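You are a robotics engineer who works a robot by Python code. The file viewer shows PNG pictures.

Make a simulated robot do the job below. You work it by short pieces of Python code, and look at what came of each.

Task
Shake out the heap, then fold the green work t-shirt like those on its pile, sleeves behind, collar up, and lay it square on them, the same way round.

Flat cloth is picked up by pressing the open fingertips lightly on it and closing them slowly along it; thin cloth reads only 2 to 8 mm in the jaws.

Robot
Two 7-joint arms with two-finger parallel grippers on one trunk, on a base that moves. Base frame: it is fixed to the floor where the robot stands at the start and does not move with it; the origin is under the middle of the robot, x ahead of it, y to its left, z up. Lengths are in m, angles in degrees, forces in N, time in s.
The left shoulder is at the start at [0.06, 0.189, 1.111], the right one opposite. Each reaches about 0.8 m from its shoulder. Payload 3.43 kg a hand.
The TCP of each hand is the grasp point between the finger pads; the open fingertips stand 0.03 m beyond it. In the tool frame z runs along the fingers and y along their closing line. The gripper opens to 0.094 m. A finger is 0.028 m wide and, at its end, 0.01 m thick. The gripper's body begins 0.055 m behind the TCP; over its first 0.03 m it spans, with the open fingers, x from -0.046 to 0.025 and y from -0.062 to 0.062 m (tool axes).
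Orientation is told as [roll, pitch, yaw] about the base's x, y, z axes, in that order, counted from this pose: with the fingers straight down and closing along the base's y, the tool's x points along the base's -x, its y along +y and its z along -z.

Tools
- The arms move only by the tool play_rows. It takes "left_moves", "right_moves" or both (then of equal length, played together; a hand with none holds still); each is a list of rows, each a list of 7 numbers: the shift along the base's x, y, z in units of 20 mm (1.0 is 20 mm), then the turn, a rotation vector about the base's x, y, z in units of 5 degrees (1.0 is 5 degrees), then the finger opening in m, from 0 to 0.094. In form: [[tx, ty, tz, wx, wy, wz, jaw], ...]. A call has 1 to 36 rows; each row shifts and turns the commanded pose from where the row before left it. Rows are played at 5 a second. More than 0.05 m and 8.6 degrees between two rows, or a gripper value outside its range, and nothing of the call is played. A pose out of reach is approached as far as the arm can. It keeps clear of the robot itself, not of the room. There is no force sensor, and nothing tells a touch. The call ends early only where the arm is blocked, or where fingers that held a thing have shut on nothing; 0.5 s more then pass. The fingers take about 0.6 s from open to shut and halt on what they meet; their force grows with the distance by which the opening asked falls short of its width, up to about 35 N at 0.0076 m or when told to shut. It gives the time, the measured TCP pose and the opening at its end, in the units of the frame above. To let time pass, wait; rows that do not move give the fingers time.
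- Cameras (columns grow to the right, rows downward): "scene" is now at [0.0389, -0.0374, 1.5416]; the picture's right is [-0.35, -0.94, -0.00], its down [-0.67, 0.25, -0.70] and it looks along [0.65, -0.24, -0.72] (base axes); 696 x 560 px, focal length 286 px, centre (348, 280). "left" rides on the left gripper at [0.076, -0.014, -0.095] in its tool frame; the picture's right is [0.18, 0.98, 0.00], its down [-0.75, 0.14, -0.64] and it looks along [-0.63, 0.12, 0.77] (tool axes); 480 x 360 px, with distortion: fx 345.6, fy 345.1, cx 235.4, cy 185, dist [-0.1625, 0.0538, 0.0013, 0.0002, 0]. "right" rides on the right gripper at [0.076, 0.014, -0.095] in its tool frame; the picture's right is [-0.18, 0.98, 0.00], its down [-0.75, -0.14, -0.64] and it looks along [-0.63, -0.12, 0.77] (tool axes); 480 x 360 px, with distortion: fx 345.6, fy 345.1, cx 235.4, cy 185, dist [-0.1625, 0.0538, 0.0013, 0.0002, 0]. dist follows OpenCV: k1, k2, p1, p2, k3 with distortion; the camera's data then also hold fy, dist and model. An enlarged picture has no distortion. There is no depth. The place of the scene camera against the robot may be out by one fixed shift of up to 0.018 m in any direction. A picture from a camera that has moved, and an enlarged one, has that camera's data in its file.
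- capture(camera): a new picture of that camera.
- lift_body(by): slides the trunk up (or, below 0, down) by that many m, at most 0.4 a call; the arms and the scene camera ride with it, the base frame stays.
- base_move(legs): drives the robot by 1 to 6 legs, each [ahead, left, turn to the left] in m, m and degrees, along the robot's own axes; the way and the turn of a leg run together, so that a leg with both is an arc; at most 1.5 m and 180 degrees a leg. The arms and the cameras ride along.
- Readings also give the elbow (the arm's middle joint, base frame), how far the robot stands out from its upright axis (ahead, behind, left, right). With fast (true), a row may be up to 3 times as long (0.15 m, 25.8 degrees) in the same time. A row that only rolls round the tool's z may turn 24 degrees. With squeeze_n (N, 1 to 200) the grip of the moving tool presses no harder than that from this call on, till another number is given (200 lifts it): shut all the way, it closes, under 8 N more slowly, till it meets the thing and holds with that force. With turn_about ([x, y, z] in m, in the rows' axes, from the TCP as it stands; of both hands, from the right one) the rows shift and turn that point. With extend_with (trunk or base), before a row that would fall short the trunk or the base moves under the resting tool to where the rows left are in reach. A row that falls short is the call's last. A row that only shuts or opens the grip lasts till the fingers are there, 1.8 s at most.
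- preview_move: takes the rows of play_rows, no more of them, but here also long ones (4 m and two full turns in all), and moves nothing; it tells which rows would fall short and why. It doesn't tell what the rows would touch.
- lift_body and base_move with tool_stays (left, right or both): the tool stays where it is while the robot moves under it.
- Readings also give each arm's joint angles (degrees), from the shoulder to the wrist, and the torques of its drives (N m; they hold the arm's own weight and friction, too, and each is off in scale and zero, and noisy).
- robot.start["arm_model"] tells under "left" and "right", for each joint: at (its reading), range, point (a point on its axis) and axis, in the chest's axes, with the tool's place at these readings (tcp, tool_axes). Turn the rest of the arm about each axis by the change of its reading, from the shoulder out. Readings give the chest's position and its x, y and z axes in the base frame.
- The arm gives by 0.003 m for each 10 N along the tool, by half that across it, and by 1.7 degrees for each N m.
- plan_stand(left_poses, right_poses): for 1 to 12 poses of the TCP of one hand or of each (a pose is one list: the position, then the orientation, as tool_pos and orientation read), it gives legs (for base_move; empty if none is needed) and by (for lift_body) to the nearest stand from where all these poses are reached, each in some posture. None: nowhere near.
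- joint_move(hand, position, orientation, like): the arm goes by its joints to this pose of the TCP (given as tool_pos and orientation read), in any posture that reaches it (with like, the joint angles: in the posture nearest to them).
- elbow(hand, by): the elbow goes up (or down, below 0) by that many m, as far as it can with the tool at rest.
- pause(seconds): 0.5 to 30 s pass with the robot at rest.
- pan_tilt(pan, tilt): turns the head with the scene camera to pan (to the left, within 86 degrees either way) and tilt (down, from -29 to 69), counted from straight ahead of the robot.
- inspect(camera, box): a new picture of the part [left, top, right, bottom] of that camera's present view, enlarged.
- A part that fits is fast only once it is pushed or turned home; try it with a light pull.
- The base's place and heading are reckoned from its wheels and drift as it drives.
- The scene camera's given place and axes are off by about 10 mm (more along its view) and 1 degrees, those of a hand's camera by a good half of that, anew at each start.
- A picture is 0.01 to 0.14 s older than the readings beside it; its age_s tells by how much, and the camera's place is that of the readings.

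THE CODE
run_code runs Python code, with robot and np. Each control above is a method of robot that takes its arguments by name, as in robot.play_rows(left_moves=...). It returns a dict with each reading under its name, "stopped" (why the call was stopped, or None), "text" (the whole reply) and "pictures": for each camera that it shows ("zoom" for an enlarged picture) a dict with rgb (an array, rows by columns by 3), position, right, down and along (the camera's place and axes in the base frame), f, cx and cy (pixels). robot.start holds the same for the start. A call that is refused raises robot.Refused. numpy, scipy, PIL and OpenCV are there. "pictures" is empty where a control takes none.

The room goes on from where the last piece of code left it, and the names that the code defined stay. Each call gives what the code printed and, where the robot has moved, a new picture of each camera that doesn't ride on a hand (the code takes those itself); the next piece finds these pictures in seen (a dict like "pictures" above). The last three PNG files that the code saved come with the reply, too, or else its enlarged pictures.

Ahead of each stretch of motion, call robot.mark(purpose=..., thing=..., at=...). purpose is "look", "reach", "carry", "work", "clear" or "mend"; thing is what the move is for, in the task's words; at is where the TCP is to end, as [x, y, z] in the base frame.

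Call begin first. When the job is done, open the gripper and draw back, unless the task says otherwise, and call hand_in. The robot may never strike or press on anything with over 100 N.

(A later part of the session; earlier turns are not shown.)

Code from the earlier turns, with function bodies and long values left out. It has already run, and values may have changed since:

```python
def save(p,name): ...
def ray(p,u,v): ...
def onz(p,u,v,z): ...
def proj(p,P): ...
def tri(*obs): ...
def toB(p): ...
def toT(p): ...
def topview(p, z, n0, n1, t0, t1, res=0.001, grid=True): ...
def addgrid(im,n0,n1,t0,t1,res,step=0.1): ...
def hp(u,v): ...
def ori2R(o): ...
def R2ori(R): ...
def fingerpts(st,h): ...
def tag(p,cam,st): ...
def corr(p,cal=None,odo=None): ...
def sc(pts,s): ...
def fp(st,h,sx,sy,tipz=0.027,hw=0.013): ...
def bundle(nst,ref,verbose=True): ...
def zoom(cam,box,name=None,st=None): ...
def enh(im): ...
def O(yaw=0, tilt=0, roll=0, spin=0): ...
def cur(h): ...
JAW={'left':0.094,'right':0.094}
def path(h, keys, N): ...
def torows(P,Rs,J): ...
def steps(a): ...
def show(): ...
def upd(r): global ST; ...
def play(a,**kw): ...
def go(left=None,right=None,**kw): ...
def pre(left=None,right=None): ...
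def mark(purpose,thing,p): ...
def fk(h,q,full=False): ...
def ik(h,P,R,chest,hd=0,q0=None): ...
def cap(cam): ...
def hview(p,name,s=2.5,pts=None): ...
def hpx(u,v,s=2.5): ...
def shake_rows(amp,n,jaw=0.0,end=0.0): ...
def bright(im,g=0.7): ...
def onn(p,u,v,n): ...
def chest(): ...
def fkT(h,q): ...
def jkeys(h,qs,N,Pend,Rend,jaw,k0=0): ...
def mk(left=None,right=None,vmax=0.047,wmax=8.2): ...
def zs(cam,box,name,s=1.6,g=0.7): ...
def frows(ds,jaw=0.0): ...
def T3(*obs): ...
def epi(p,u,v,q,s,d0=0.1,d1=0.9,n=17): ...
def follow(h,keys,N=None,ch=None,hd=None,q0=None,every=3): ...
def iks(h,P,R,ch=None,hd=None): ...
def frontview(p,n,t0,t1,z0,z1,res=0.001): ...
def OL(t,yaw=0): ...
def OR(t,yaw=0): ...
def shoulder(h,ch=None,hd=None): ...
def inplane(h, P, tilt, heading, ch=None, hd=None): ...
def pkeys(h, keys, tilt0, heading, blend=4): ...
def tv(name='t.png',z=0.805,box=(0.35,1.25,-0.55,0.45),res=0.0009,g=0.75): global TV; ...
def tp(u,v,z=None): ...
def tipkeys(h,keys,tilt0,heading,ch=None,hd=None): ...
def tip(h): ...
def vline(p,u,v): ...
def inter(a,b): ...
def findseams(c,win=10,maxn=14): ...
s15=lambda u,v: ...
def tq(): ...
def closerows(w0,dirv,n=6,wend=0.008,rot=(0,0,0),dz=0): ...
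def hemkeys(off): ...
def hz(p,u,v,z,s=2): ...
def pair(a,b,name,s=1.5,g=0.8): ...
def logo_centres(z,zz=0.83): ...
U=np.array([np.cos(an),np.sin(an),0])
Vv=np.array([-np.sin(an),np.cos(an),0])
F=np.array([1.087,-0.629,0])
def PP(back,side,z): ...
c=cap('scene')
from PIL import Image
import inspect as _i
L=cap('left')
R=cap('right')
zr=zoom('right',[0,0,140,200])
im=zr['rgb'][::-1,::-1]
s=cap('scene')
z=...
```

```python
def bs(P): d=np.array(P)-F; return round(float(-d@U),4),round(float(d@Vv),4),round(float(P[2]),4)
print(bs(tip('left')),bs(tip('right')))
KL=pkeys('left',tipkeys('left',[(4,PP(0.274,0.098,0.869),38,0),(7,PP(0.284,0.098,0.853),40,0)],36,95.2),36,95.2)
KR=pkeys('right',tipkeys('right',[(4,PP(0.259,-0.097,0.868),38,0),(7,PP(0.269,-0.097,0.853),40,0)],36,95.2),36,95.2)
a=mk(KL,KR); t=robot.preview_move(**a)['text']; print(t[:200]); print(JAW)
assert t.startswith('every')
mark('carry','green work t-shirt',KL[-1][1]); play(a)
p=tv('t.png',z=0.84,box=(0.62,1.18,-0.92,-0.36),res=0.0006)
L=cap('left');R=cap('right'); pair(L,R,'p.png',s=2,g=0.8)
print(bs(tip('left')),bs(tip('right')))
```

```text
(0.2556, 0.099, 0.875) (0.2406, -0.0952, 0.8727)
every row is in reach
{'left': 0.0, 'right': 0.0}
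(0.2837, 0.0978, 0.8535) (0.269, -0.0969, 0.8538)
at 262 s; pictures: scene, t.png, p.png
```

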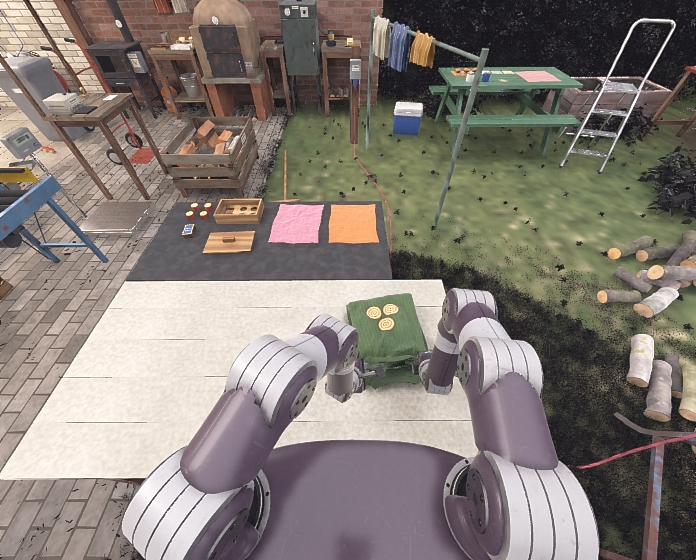

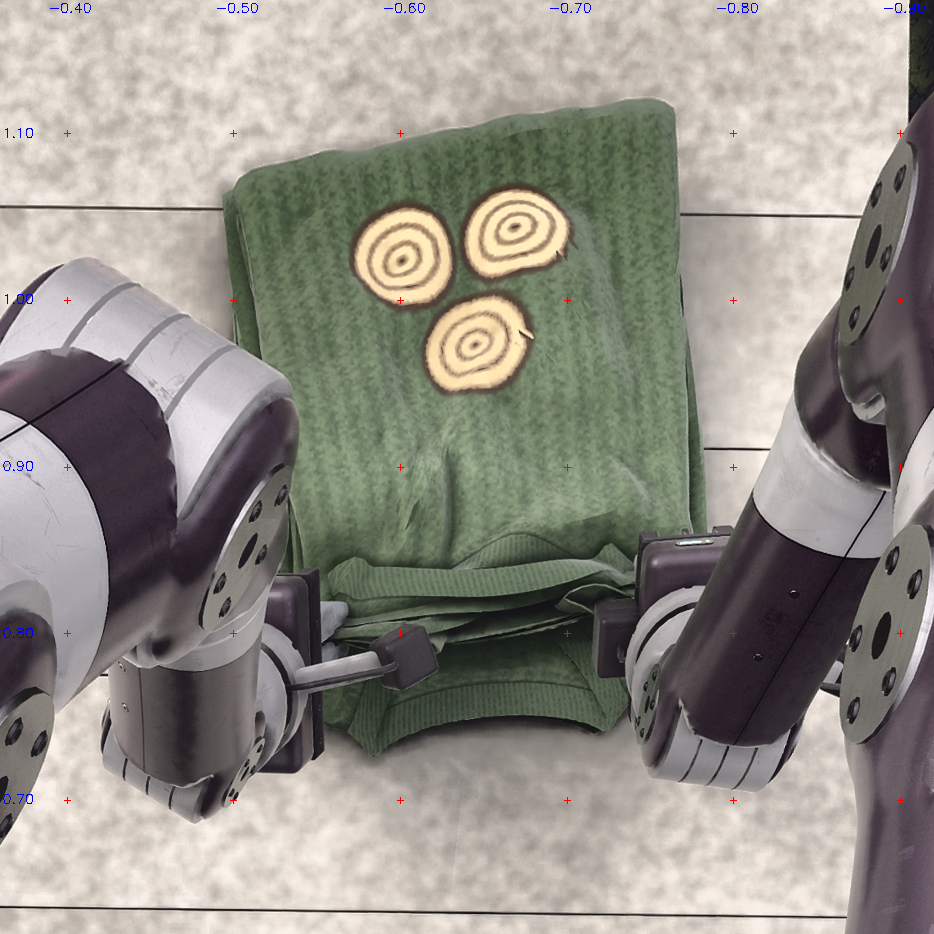

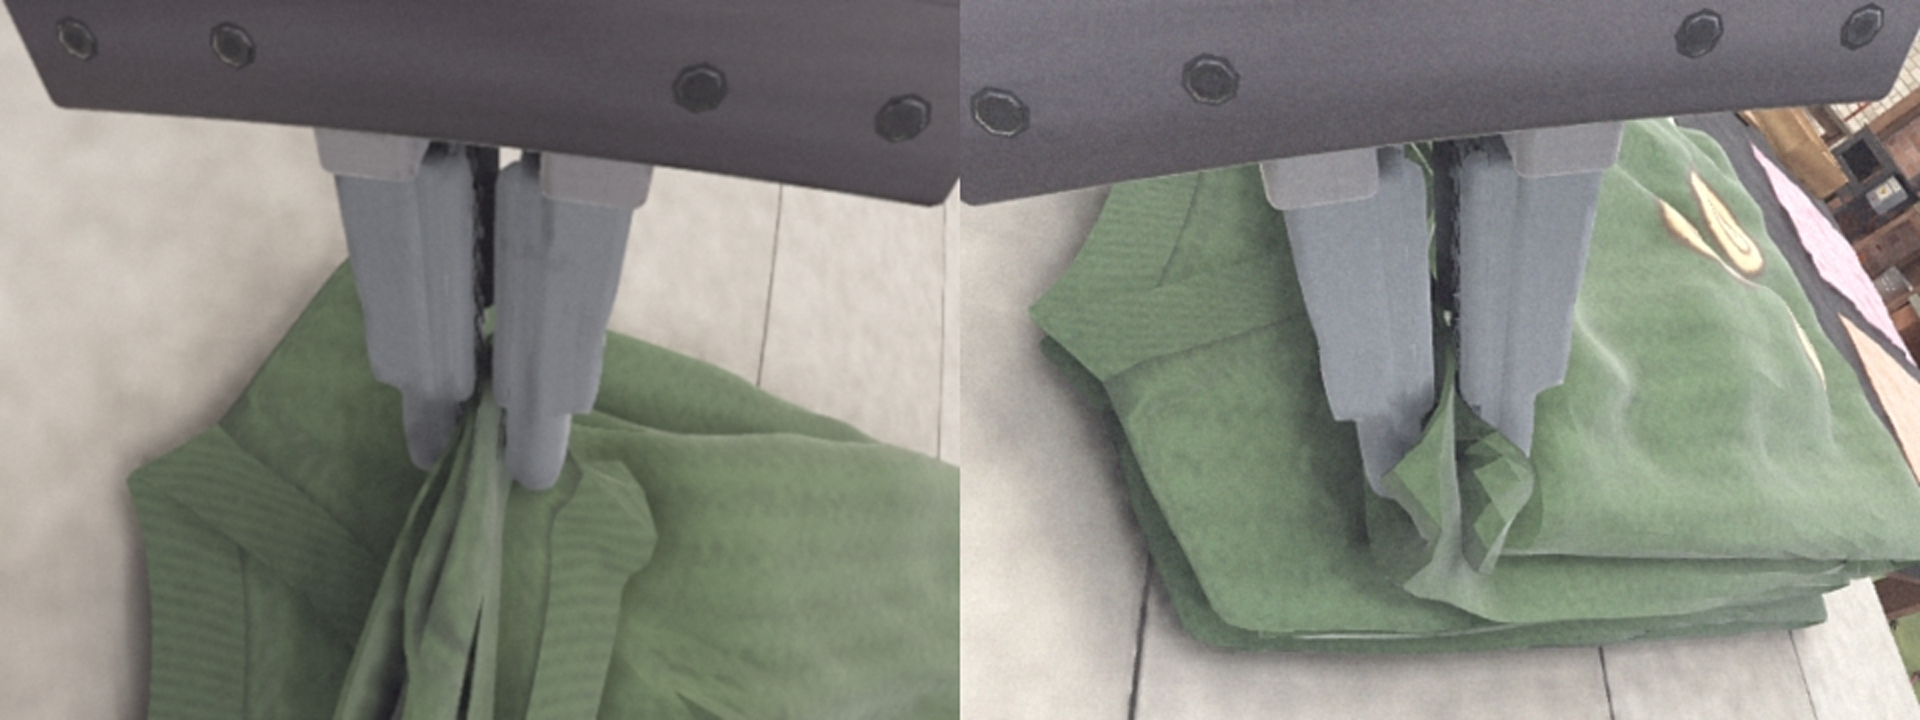

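```python
s=cap('scene')
def ray(p,u,v):
    a=toT(onz(p,u,v,0.8)); c=toT(p['position']); d=a-c; return c,d/np.linalg.norm(d)
def tri(rs):
    A=np.zeros((3,3));b=np.zeros(3)
    for c,d in rs: M=np.eye(3)-np.outer(d,d); A+=M; b+=M@c
    x=np.linalg.solve(A,b); return np.round(x,4),[round(float(np.linalg.norm(np.cross(x-c,d))),4) for c,d in rs]
def tvray(u,v):
    out,box,res,s,z=TV; P=np.array([box[1]-v*res,box[3]-u*res,z]); c=toT(s['position']); d=P-c; return c,d/np.linalg.norm(d)
hr=lambda p,u,v,s=2: ray(p,*hpx(u,v,s))
print('pile L tip',tri([tvray(376,752),hr(L,128,478)]))
print('pile R tip',tri([tvray(609,731),hr(R,1030-960,310)]))
print('flap L tip',tri([tvray(352,557),hr(L,652,520)]))
print('my far right',[hz(R,955,565,z) for z in (0.845,0.85,0.855)], 'pile',[hz(R,1825-960,620,z) for z in (0.805,0.81,0.82)])
z=zoom('scene',[355,345,430,395]); Image.fromarray(enh(bright(z['rgb'],0.75))).resize((1350,900)).save('z.png')
```

```text
Traceback (most recent call last):
  File "code93", line 3, in ray
    a=toT(onz(p,u,v,0.8)); c=toT(p['position']); d=a-c; return c,d/np.linalg.norm(d)
          ~~~^^^^^^^^^^^
  File "code2", line 12, in onz
    o,d=ray(p,u,v); return o+d*(z-o[2])/d[2]
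        ~~~^^^^^^^
  File "code93", line 3, in ray
    a=toT(onz(p,u,v,0.8)); c=toT(p['position']); d=a-c; return c,d/np.linalg.norm(d)
          ~~~^^^^^^^^^^^
  File "code2", line 12, in onz
    o,d=ray(p,u,v); return o+d*(z-o[2])/d[2]
        ~~~^^^^^^^
RecursionError: maximum recursion depth exceeded
at 262 s; pictures: none, as the robot has not moved
```

```python
import linecache
src=''.join(linecache.getlines('code2'))
exec(src[:src.index('S0=robot.capture')])
def rayT(p,u,v):
    o,d=ray(p,u,v); c=toT(o); return c,toT(o+d)-c
def triT(rs):
    A=np.zeros((3,3));b=np.zeros(3)
    for c,d in rs: M=np.eye(3)-np.outer(d,d); A+=M; b+=M@c
    x=np.linalg.solve(A,b); return np.round(x,4),[round(float(np.linalg.norm(np.cross(x-c,d))),4) for c,d in rs]
hr=lambda p,u,v,s=2: rayT(p,*hpx(u,v,s))
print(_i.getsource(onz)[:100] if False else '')
print('pile L tip',triT([tvray(376,752),hr(L,128,478)]))
print('pile R tip',triT([tvray(609,731),hr(R,1030-960,310)]))
print('flap L tip',triT([tvray(352,557),hr(L,652,520)]))
print('my far right',[hz(R,955,565,z) for z in (0.845,0.85,0.855)], 'pile',[hz(R,1825-960,620,z) for z in (0.805,0.81,0.82)])
z=zoom('scene',[355,345,430,395]); Image.fromarray(enh(bright(z['rgb'],0.75))).resize((1350,900)).save('z.png')
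```

```text
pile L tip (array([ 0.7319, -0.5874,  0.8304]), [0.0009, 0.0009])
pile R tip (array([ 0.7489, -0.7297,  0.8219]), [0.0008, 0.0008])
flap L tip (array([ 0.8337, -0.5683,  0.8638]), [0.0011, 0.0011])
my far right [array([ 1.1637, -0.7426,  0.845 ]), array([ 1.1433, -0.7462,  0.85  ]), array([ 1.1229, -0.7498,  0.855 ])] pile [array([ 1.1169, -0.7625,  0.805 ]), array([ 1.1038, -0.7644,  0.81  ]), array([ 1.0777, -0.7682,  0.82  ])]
at 262 s; pictures: z.png
```

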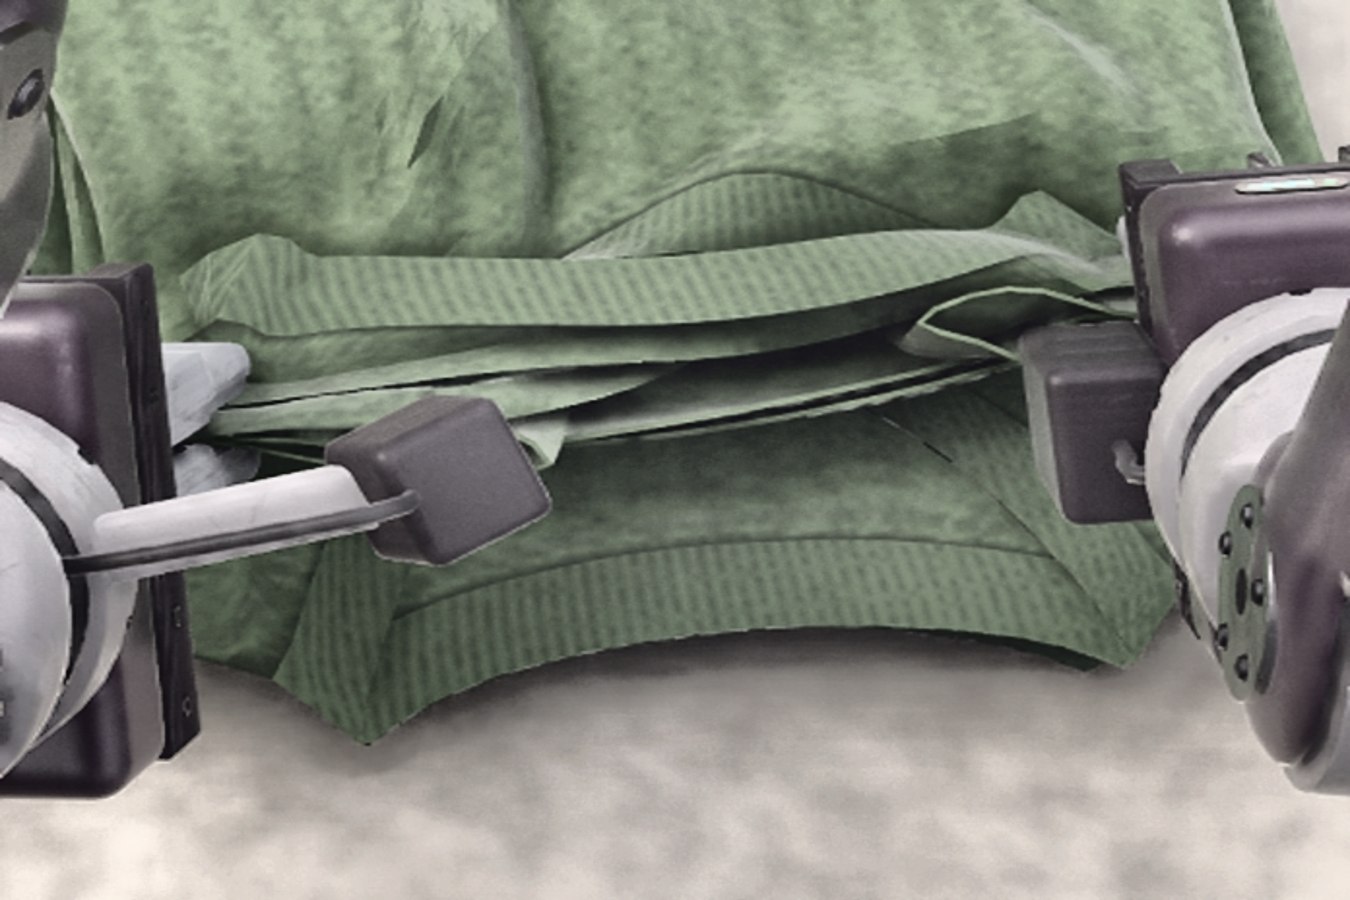

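```python
KL=pkeys('left',tipkeys('left',[(2,PP(0.2845,0.098,0.853),40,0)],40,95.2),40,95.2)
KR=pkeys('right',tipkeys('right',[(2,PP(0.280,-0.097,0.853),40,0)],40,95.2),40,95.2)
a=mk(KL,KR); t=robot.preview_move(**a)['text']; assert t.startswith('every'),t
mark('carry','green work t-shirt',KR[-1][1]); play(a)
def rel(h,b0,s): return pkeys(h,tipkeys(h,[(2,PP(b0,s,0.853),40,0.028),(3,PP(b0+0.003,s,0.852),39,0.028),(6,PP(b0+0.03,s,0.848),33,0.028),(9,PP(0.348,s,0.848),26,0.028),(12,PP(0.375,s*1.1,0.885),24,0.028)],40,95.2),40,95.2)
KL=rel('left',0.2845,0.098); KR=rel('right',0.280,-0.097)
a=mk(KL,KR); t=robot.preview_move(**a)['text']; print(t[:300]); assert t.startswith('every')
mark('clear','green work t-shirt',KL[-1][1]); play(a)
p=tv('t.png',z=0.84,box=(0.62,1.18,-0.92,-0.36),res=0.0006)
L=cap('left');R=cap('right'); pair(L,R,'p.png',s=2,g=0.8)
show()
```

```text
every row is in reach
left [ 0.6956 -0.5484  0.9111] z [ 0.31 -0.27 -0.91] y [-0.95 -0.07 -0.3 ] w 0.0278 q [-38.8, 58.5, 46.4, 82.2, -0.7, -31.6, 132.4]
right [ 0.7114 -0.7665  0.91  ] z [ 0.39 -0.1  -0.92] y [-0.92 -0.09 -0.38] w 0.0281 q [12.9, 74.4, 19.5, 110.2, 0.2, -47.9, -108.1]
t 266.6 chest [ 0.352 -0.5    1.362] head -1.2 stopped None out [0.43, 0.26, 0.28, 0.35]
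at 267 s; pictures: scene, t.png, p.png
```

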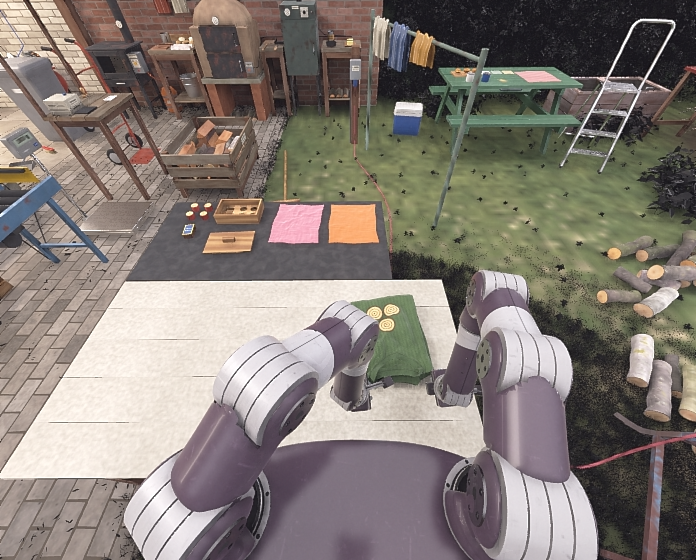

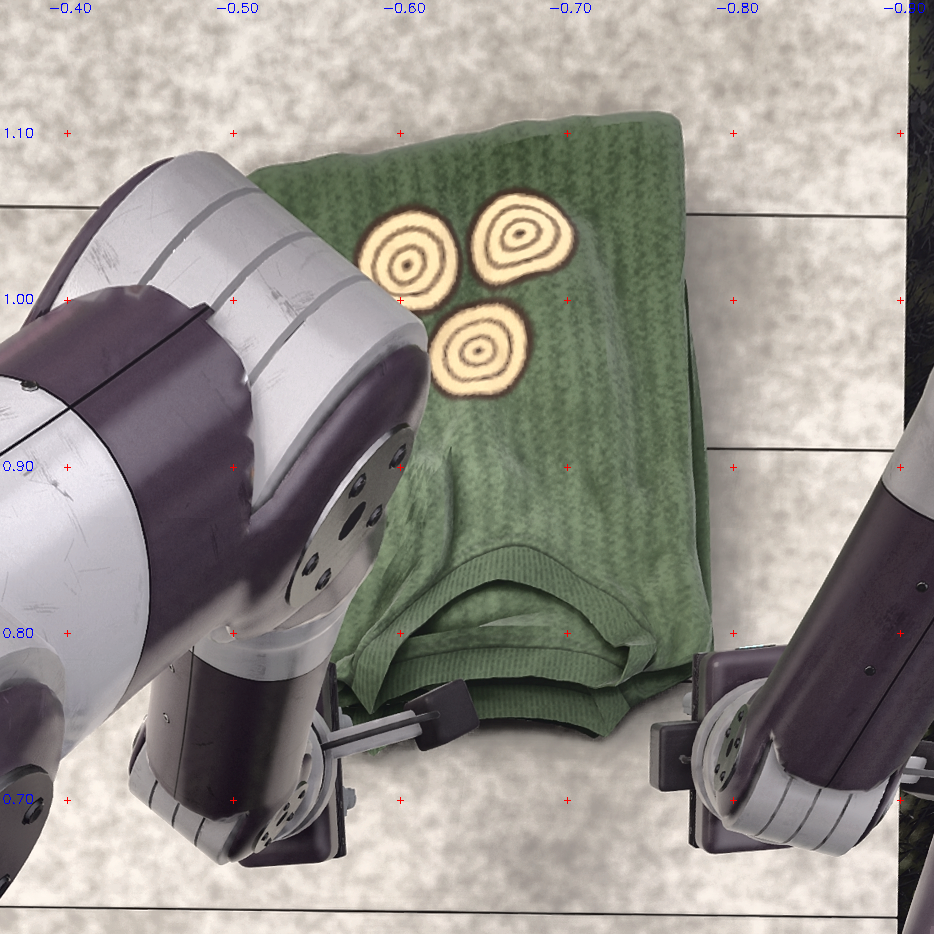

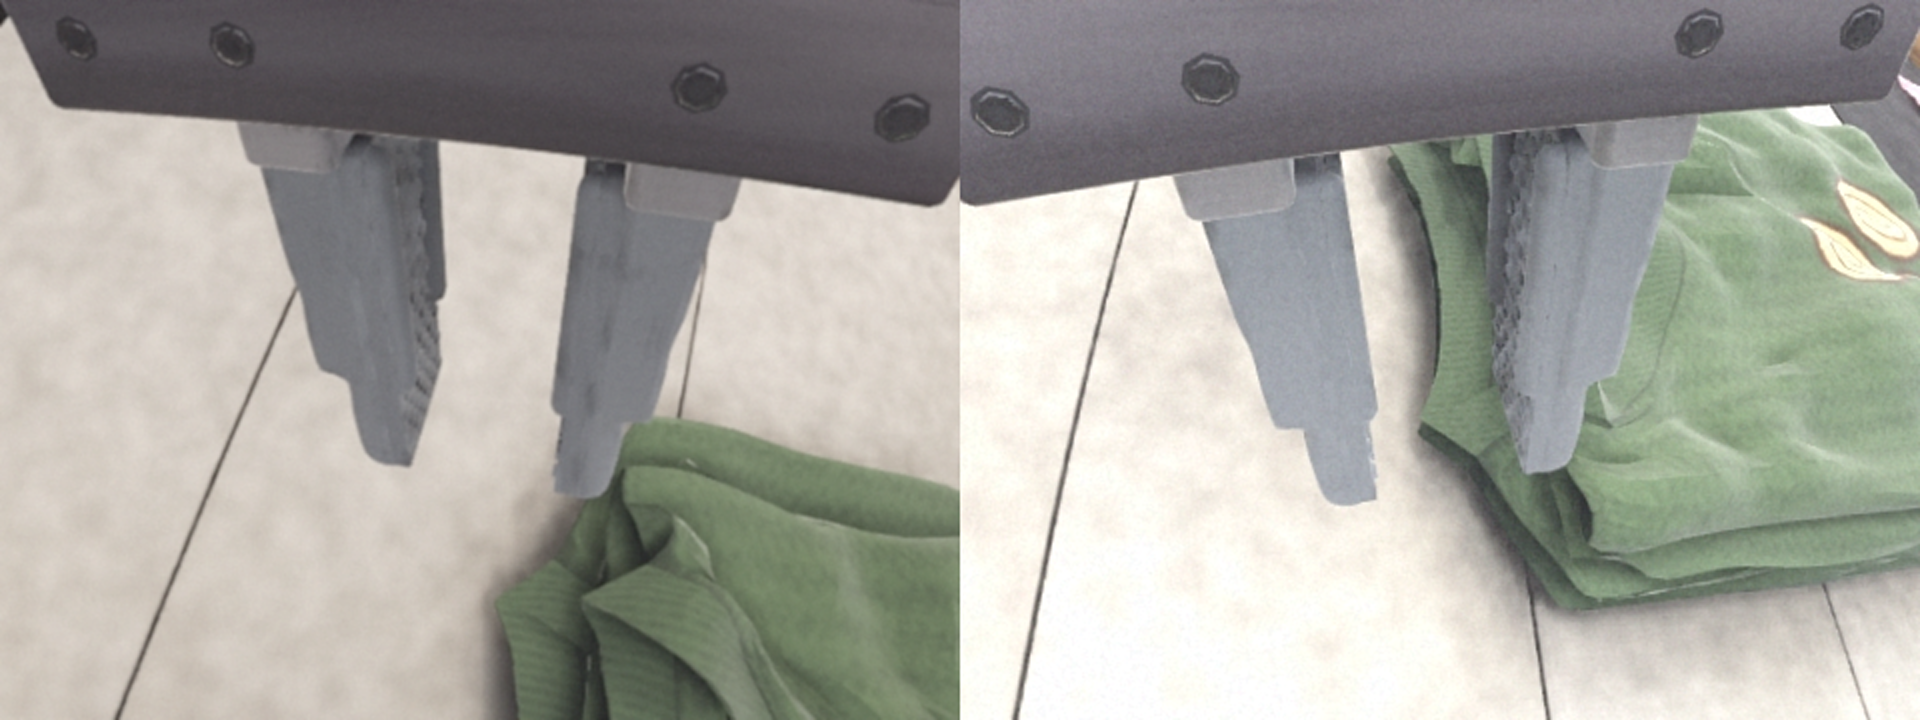

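```python
z=zoom('scene',[358,350,438,398]); Image.fromarray(enh(bright(z['rgb'],0.75))).resize((1500,900)).save('z.png')
hview(dict(L,rgb=bright(L['rgb'],0.75)),'l.png',s=3); hview(dict(R,rgb=bright(R['rgb'],0.9)),'r.png',s=3)
```

```text
at 267 s; pictures: z.png, l.png, r.png
```

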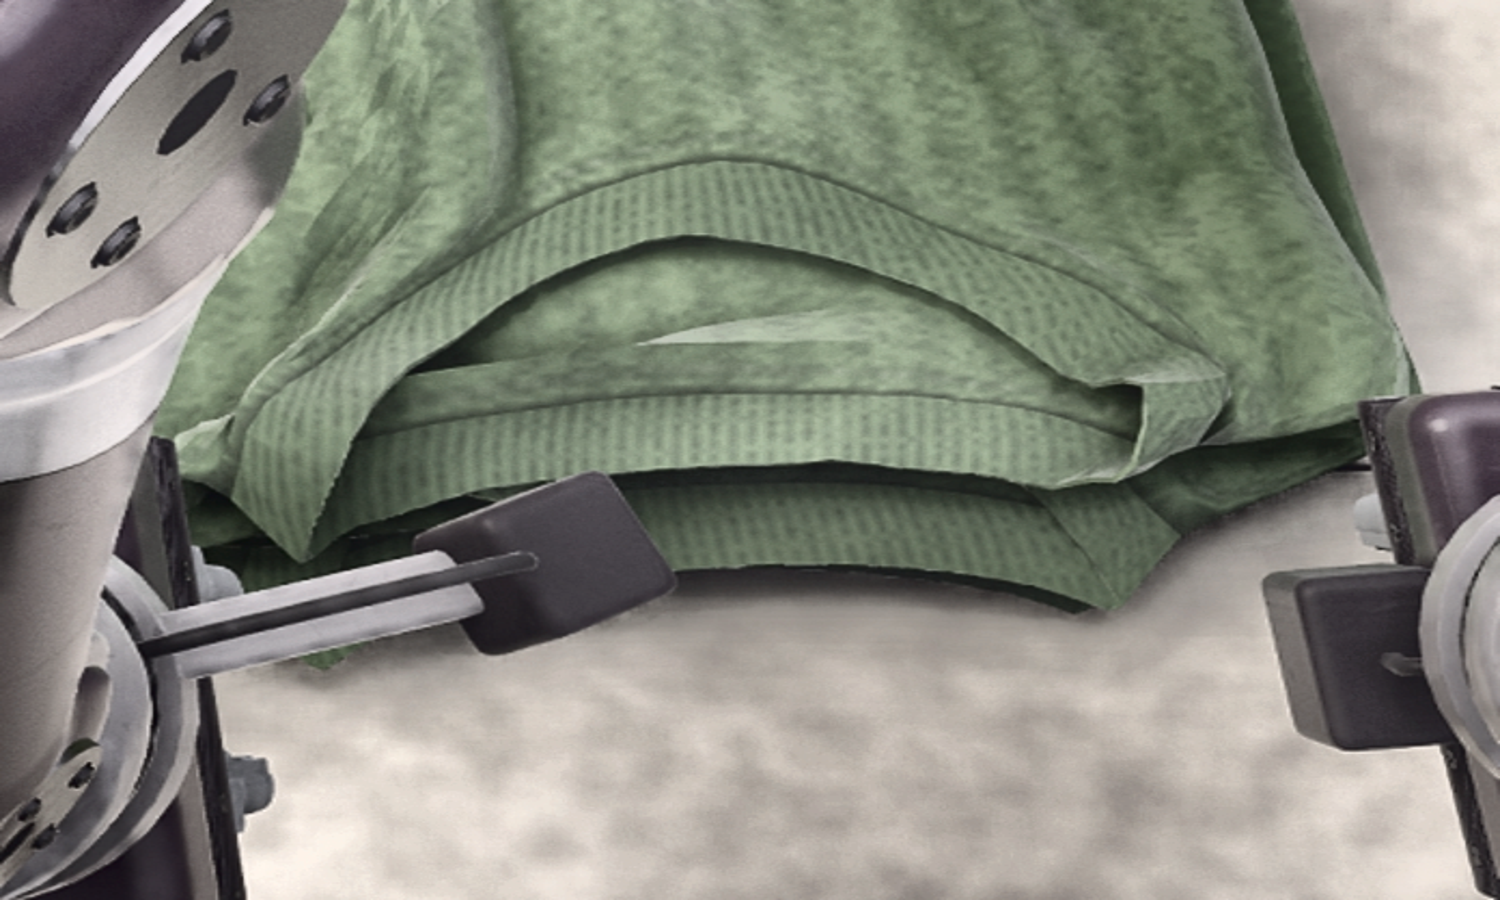

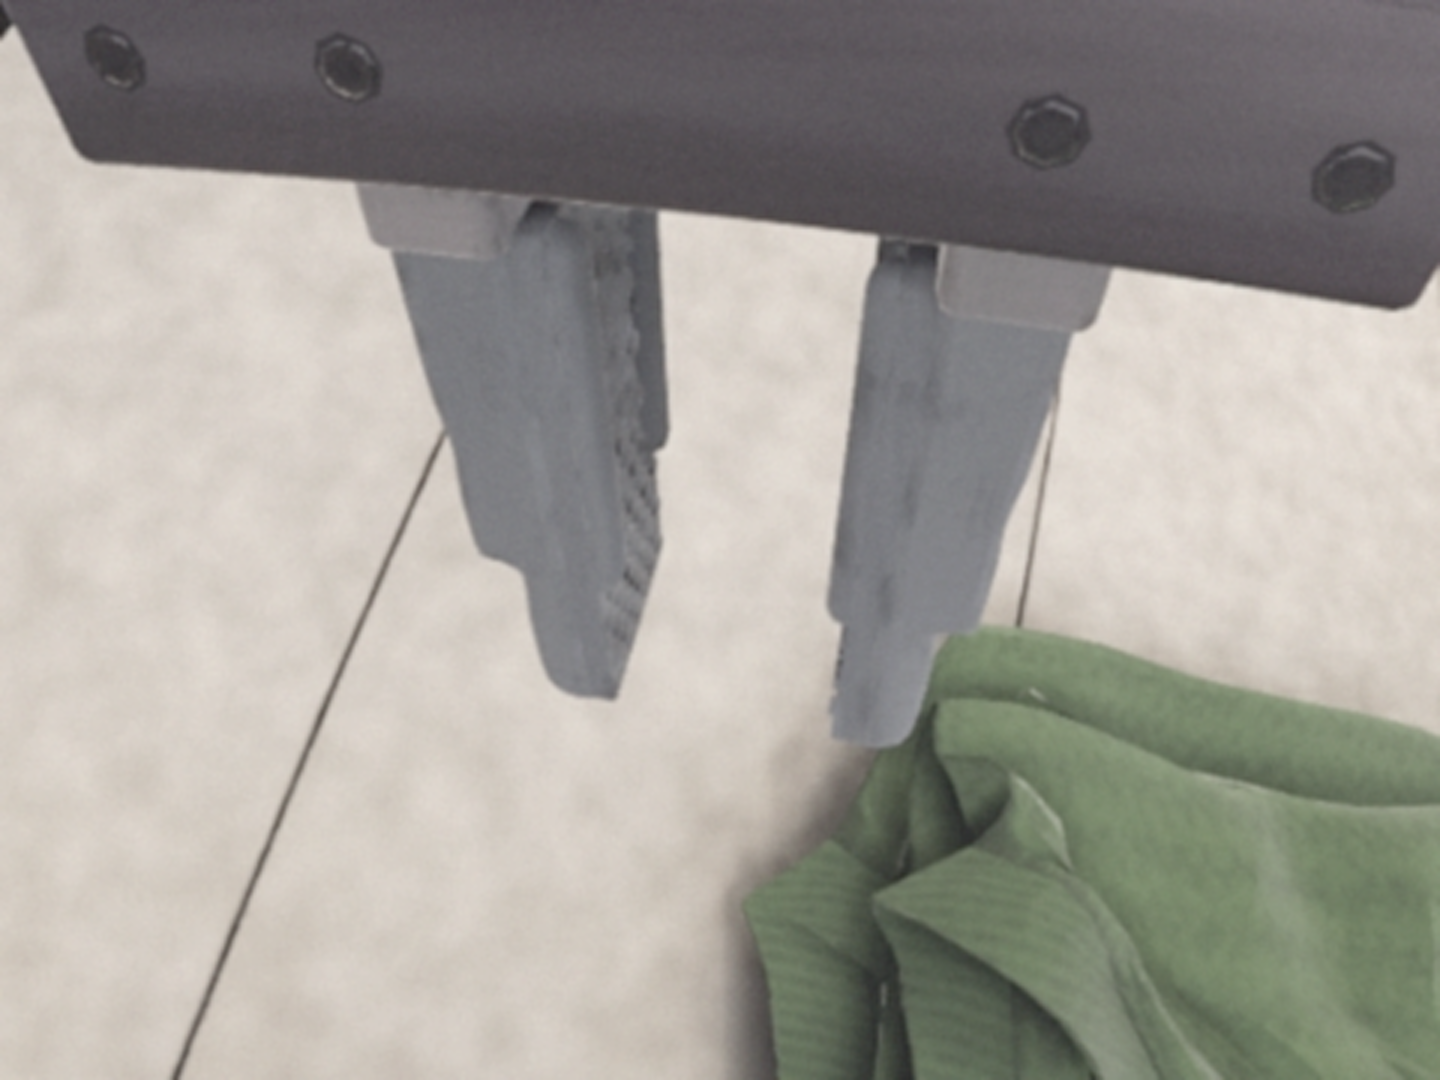

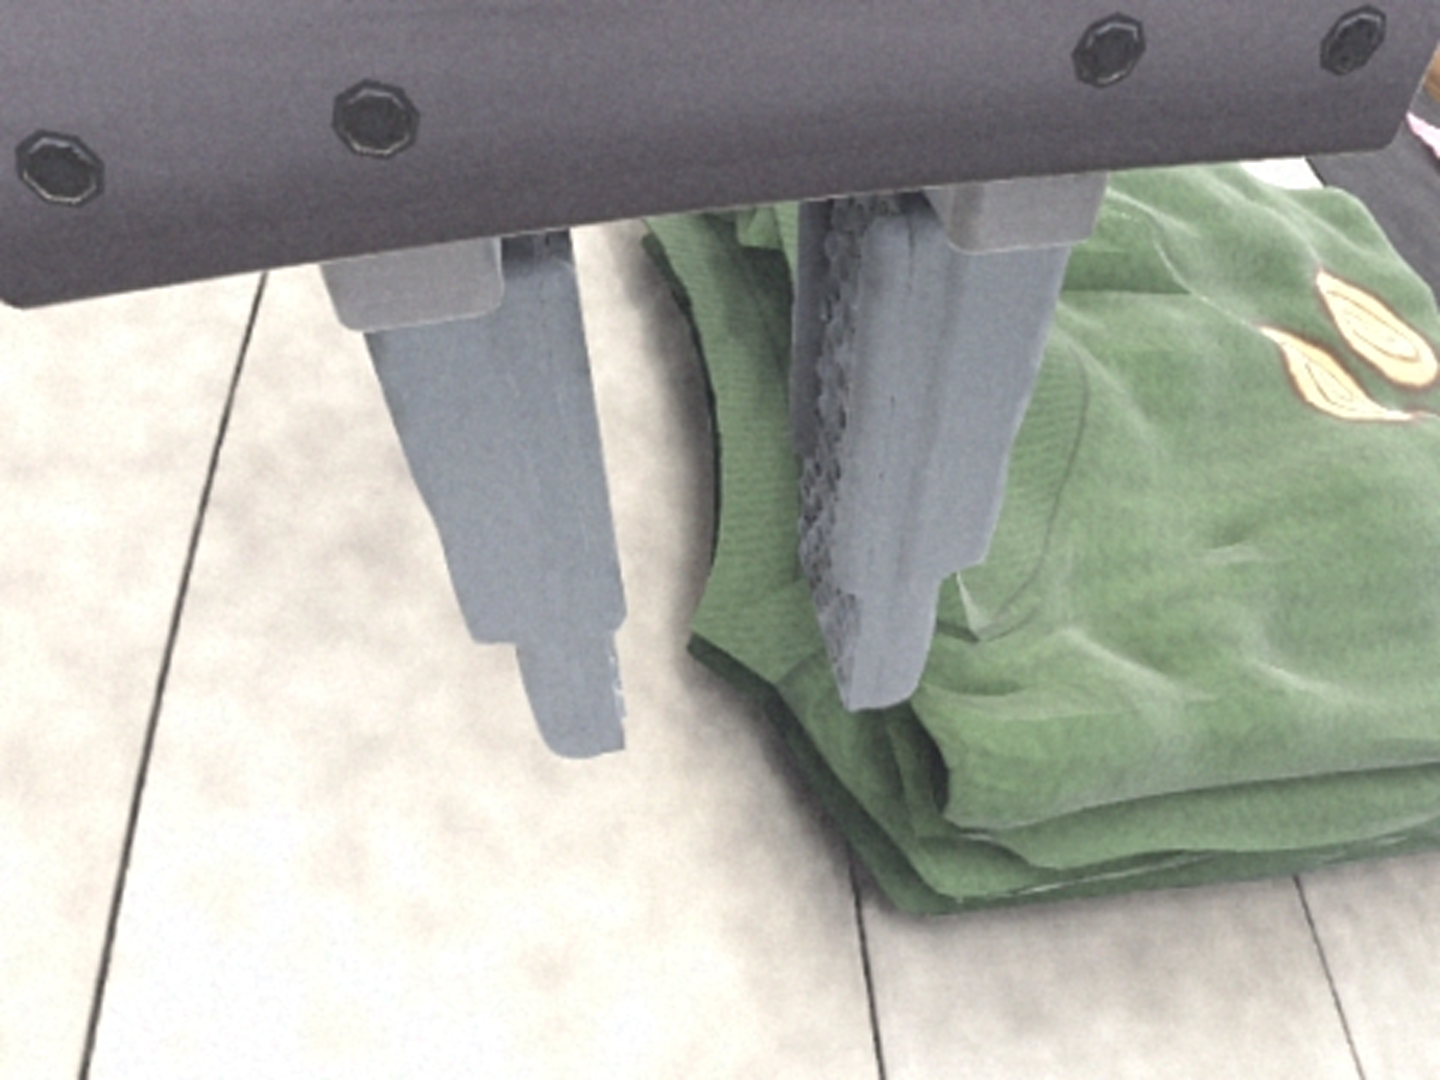

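```python
KL=pkeys('left',[(3,np.array([0.685,-0.50,0.95]),24,0.045),(9,np.array([0.66,-0.27,1.0]),20,0.08)],24,95.2)
a=mk(KL,None); t=robot.preview_move(**a)['text']; print(t[:300],steps(a) if False else ''); assert t.startswith('every')
print(np.round(a['left_moves'],2))
mark('clear','green work t-shirt',KL[-1][1]); play(a)
p=tv('t.png',z=0.84,box=(0.68,1.16,-0.88,-0.40),res=0.00045)
show()
```

```text
every row is in reach 
[[ 0.07  0.55  0.65  0.06 -0.07  0.03  0.03]
 [ 0.15  0.73  0.6   0.08 -0.11  0.05  0.04]
 [ 0.2   0.88  0.54  0.1  -0.14  0.07  0.04]
 [ 0.27  1.05  0.48  0.15 -0.17  0.1   0.05]
 [ 0.35  1.25  0.45  0.22 -0.19  0.13  0.05]
 [ 0.44  1.46  0.42  0.3  -0.21  0.17  0.06]
 [ 0.52  1.67  0.39  0.42 -0.22  0.21  0.06]
 [ 0.6   1.86  0.36  0.54 -0.21  0.24  0.07]
 [ 0.66  2.01  0.31  0.64 -0.15  0.25  0.08]
 [ 0.67  2.01  0.25  0.67 -0.05  0.24  0.08]]
left [ 0.6605 -0.2697  0.9999] z [ 0.33  0.06 -0.94] y [-0.94 -0.1  -0.34] w 0.08 q [10.5, 34.2, 56.6, 111.2, 0.5, -41.9, 86.3]
right [ 0.7113 -0.7659  0.9107] z [ 0.39 -0.1  -0.92] y [-0.92 -0.09 -0.38] w 0.0281 q [13.0, 74.4, 19.5, 110.2, 0.2, -47.9, -108.1]
t 269.7 chest [ 0.352 -0.499  1.362] head -1.2 stopped None out [0.43, 0.26, 0.29, 0.35]
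at 270 s; pictures: scene, t.png
```

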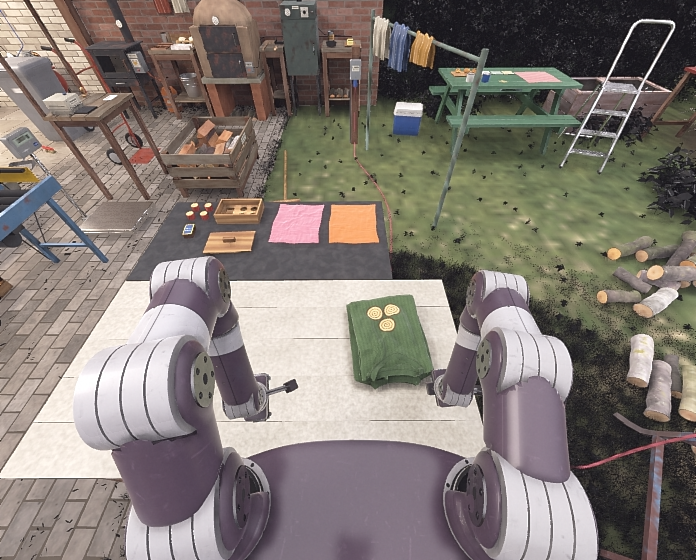

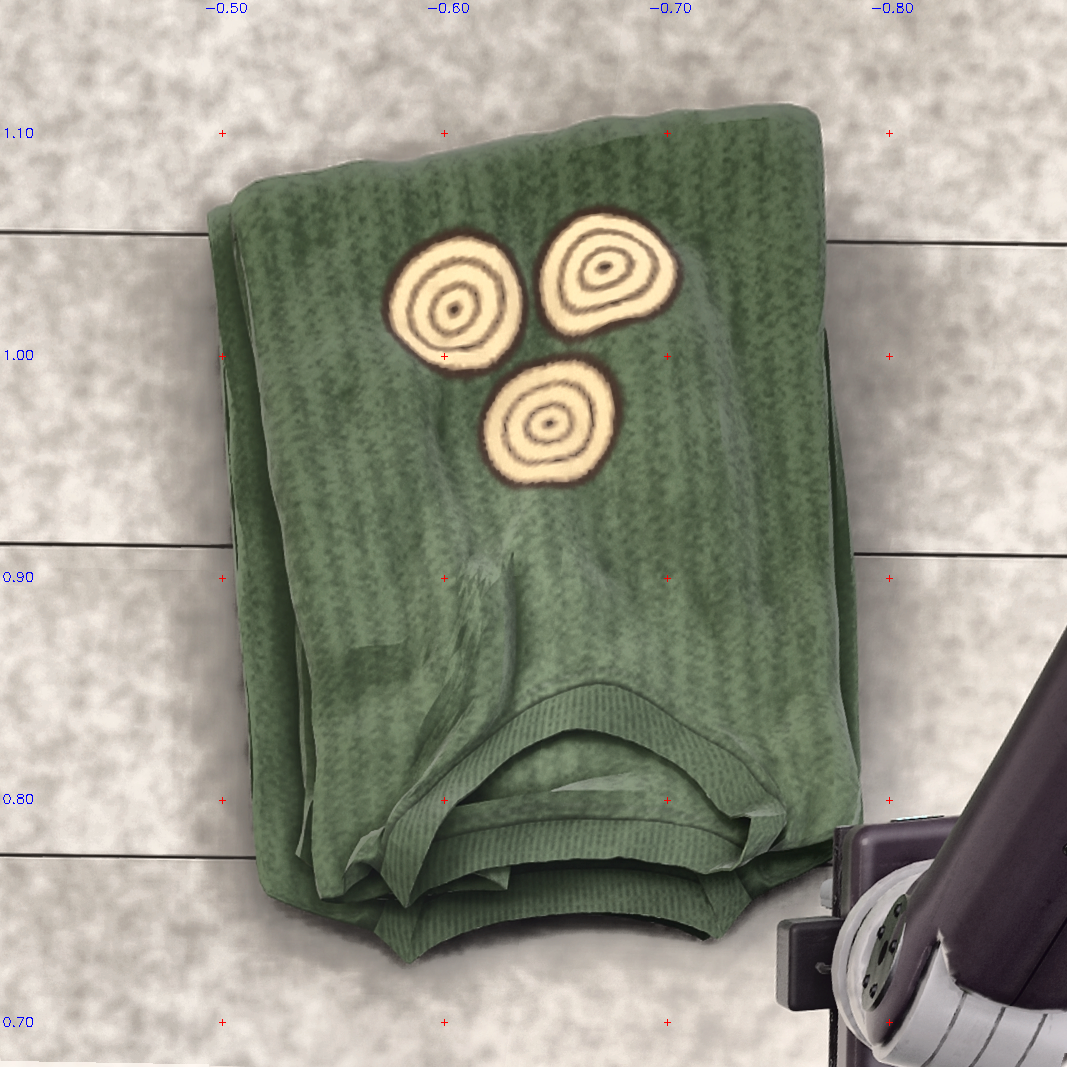

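```python
R=cap('right'); hview(dict(R,rgb=bright(R['rgb'],0.9)),'r.png',s=3)
print('logo near',triT([tvray(549,423),hr(R,1330,388,3)]))
print('logo right',triT([tvray(604,267),hr(R,1375,330,3)]))
print('collar low',triT([tvray(600,682),hr(R,1087,400,3)]))
print('kink',triT([tvray(786,815),hr(R,980,638,3)]))
z=zoom('scene',[340,288,445,393]); Image.fromarray(bright(z['rgb'],0.75)).resize((1200,1200),Image.BICUBIC).save('z.png')
```

```text
logo near (array([ 0.9539, -0.6425,  0.8651]), [0.0005, 0.0005])
logo right (array([ 0.9778, -0.6444,  0.896 ]), [0.0242, 0.0242])
collar low (array([ 0.8466, -0.6676,  0.8555]), [0.0011, 0.0011])
kink (array([ 0.7852, -0.7482,  0.8616]), [0.001, 0.001])
at 270 s; pictures: r.png, z.png
```

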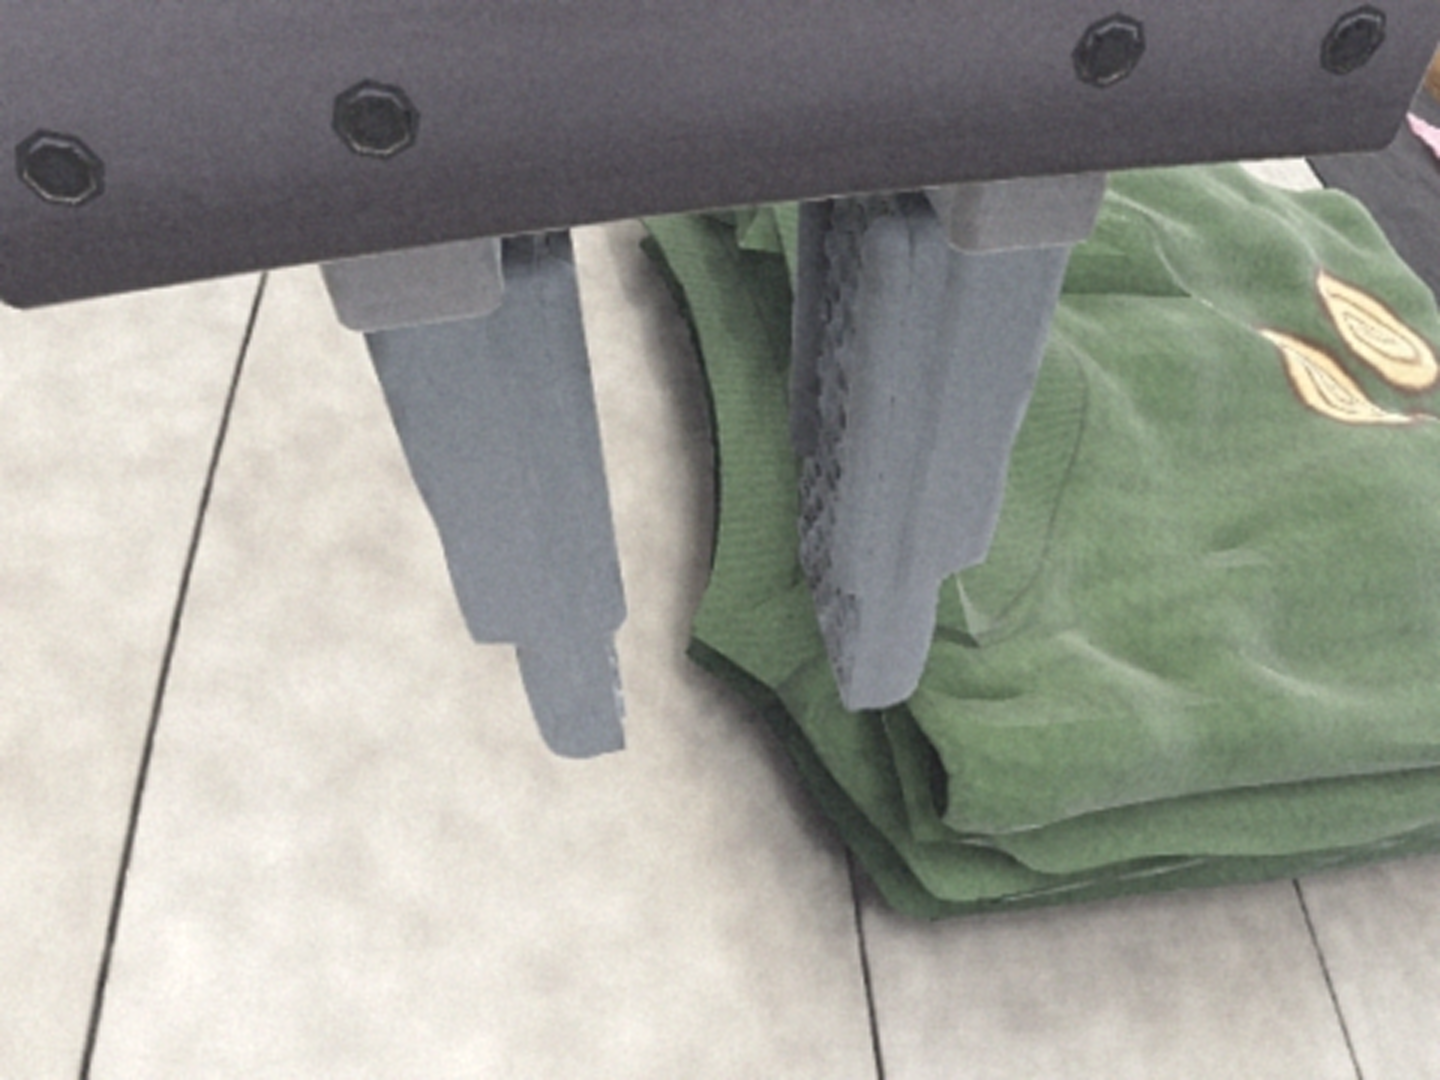

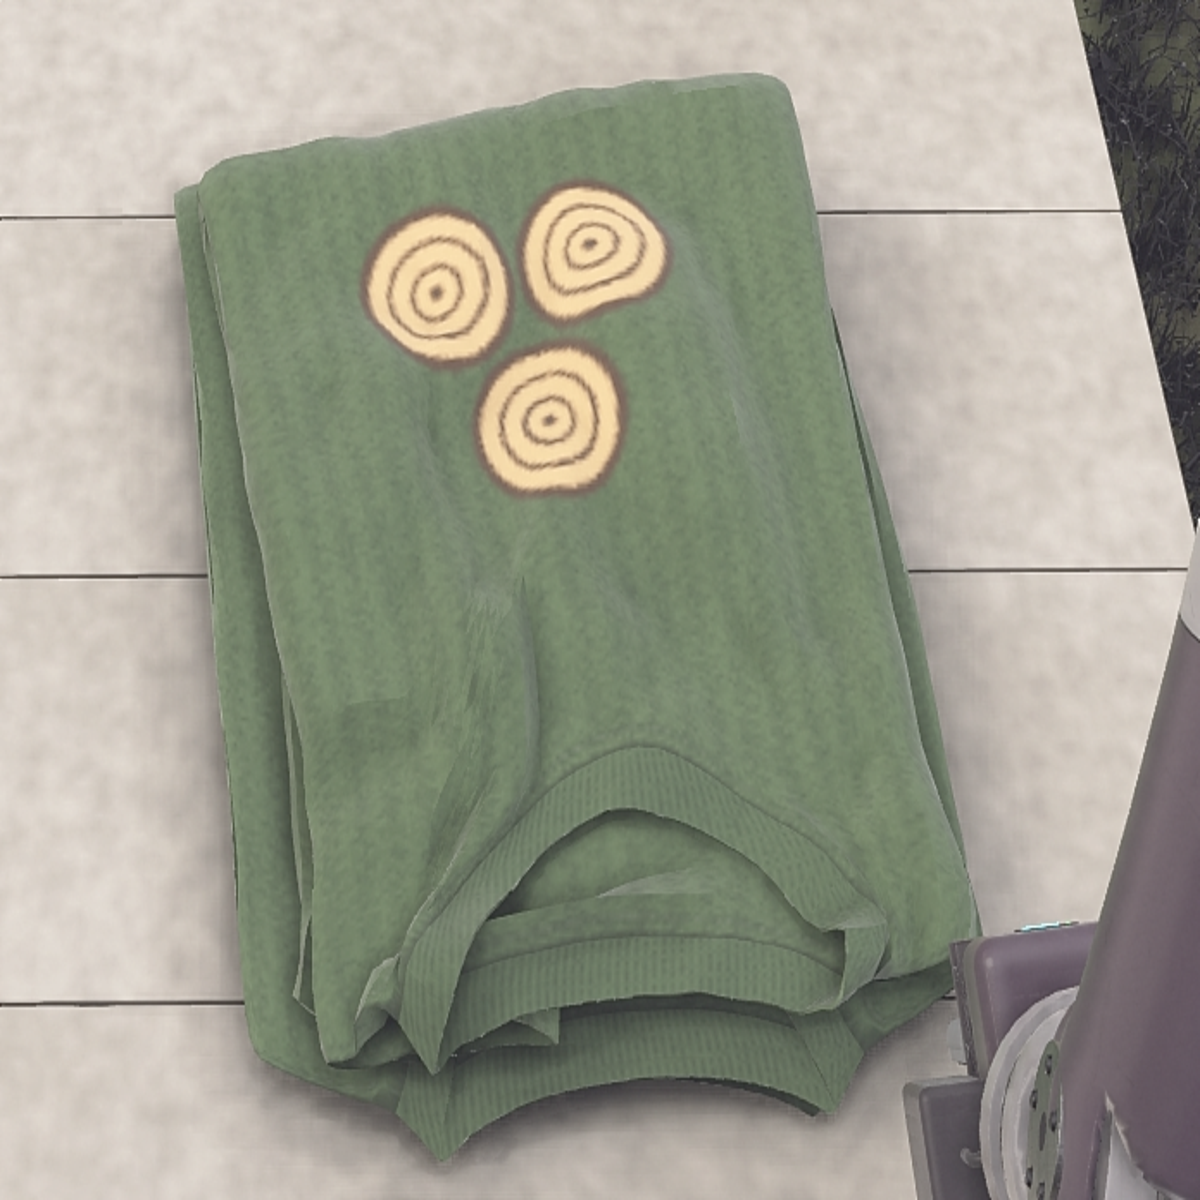

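```python
KR=pkeys('right',[(3,np.array([0.695,-0.775,0.955]),23,0.045),(7,np.array([0.665,-0.82,1.02]),20,0.08)],24,95.2)
a=mk(None,KR); t=robot.preview_move(**a)['text']; print(t[:300]); assert t.startswith('every')
mark('clear','green work t-shirt',KR[-1][1]); play(a)
p=tv('t.png',z=0.845,box=(0.66,1.18,-0.92,-0.40),res=0.0005)
show()
s=cap('scene'); Image.fromarray(s['rgb']).resize((1392,1120),Image.BICUBIC).save('s.png')
R=cap('right'); hview(dict(R,rgb=bright(R['rgb'],0.9)),'r.png',s=2.5)
```

```text
every row is in reach
left [ 0.6605 -0.2702  1.0002] z [ 0.33  0.06 -0.94] y [-0.94 -0.09 -0.34] w 0.08 q [10.5, 34.1, 56.6, 111.2, 0.5, -41.9, 86.3]
right [ 0.6653 -0.8203  1.0197] z [ 0.3  -0.16 -0.94] y [-0.95 -0.09 -0.29] w 0.08 q [25.5, 52.1, 19.5, 130.2, 0.6, -41.9, -120.7]
t 271.7 chest [ 0.352 -0.5    1.362] head -1.2 stopped None out [0.39, 0.26, 0.29, 0.4]
at 272 s; pictures: scene, t.png, s.png, r.png
```

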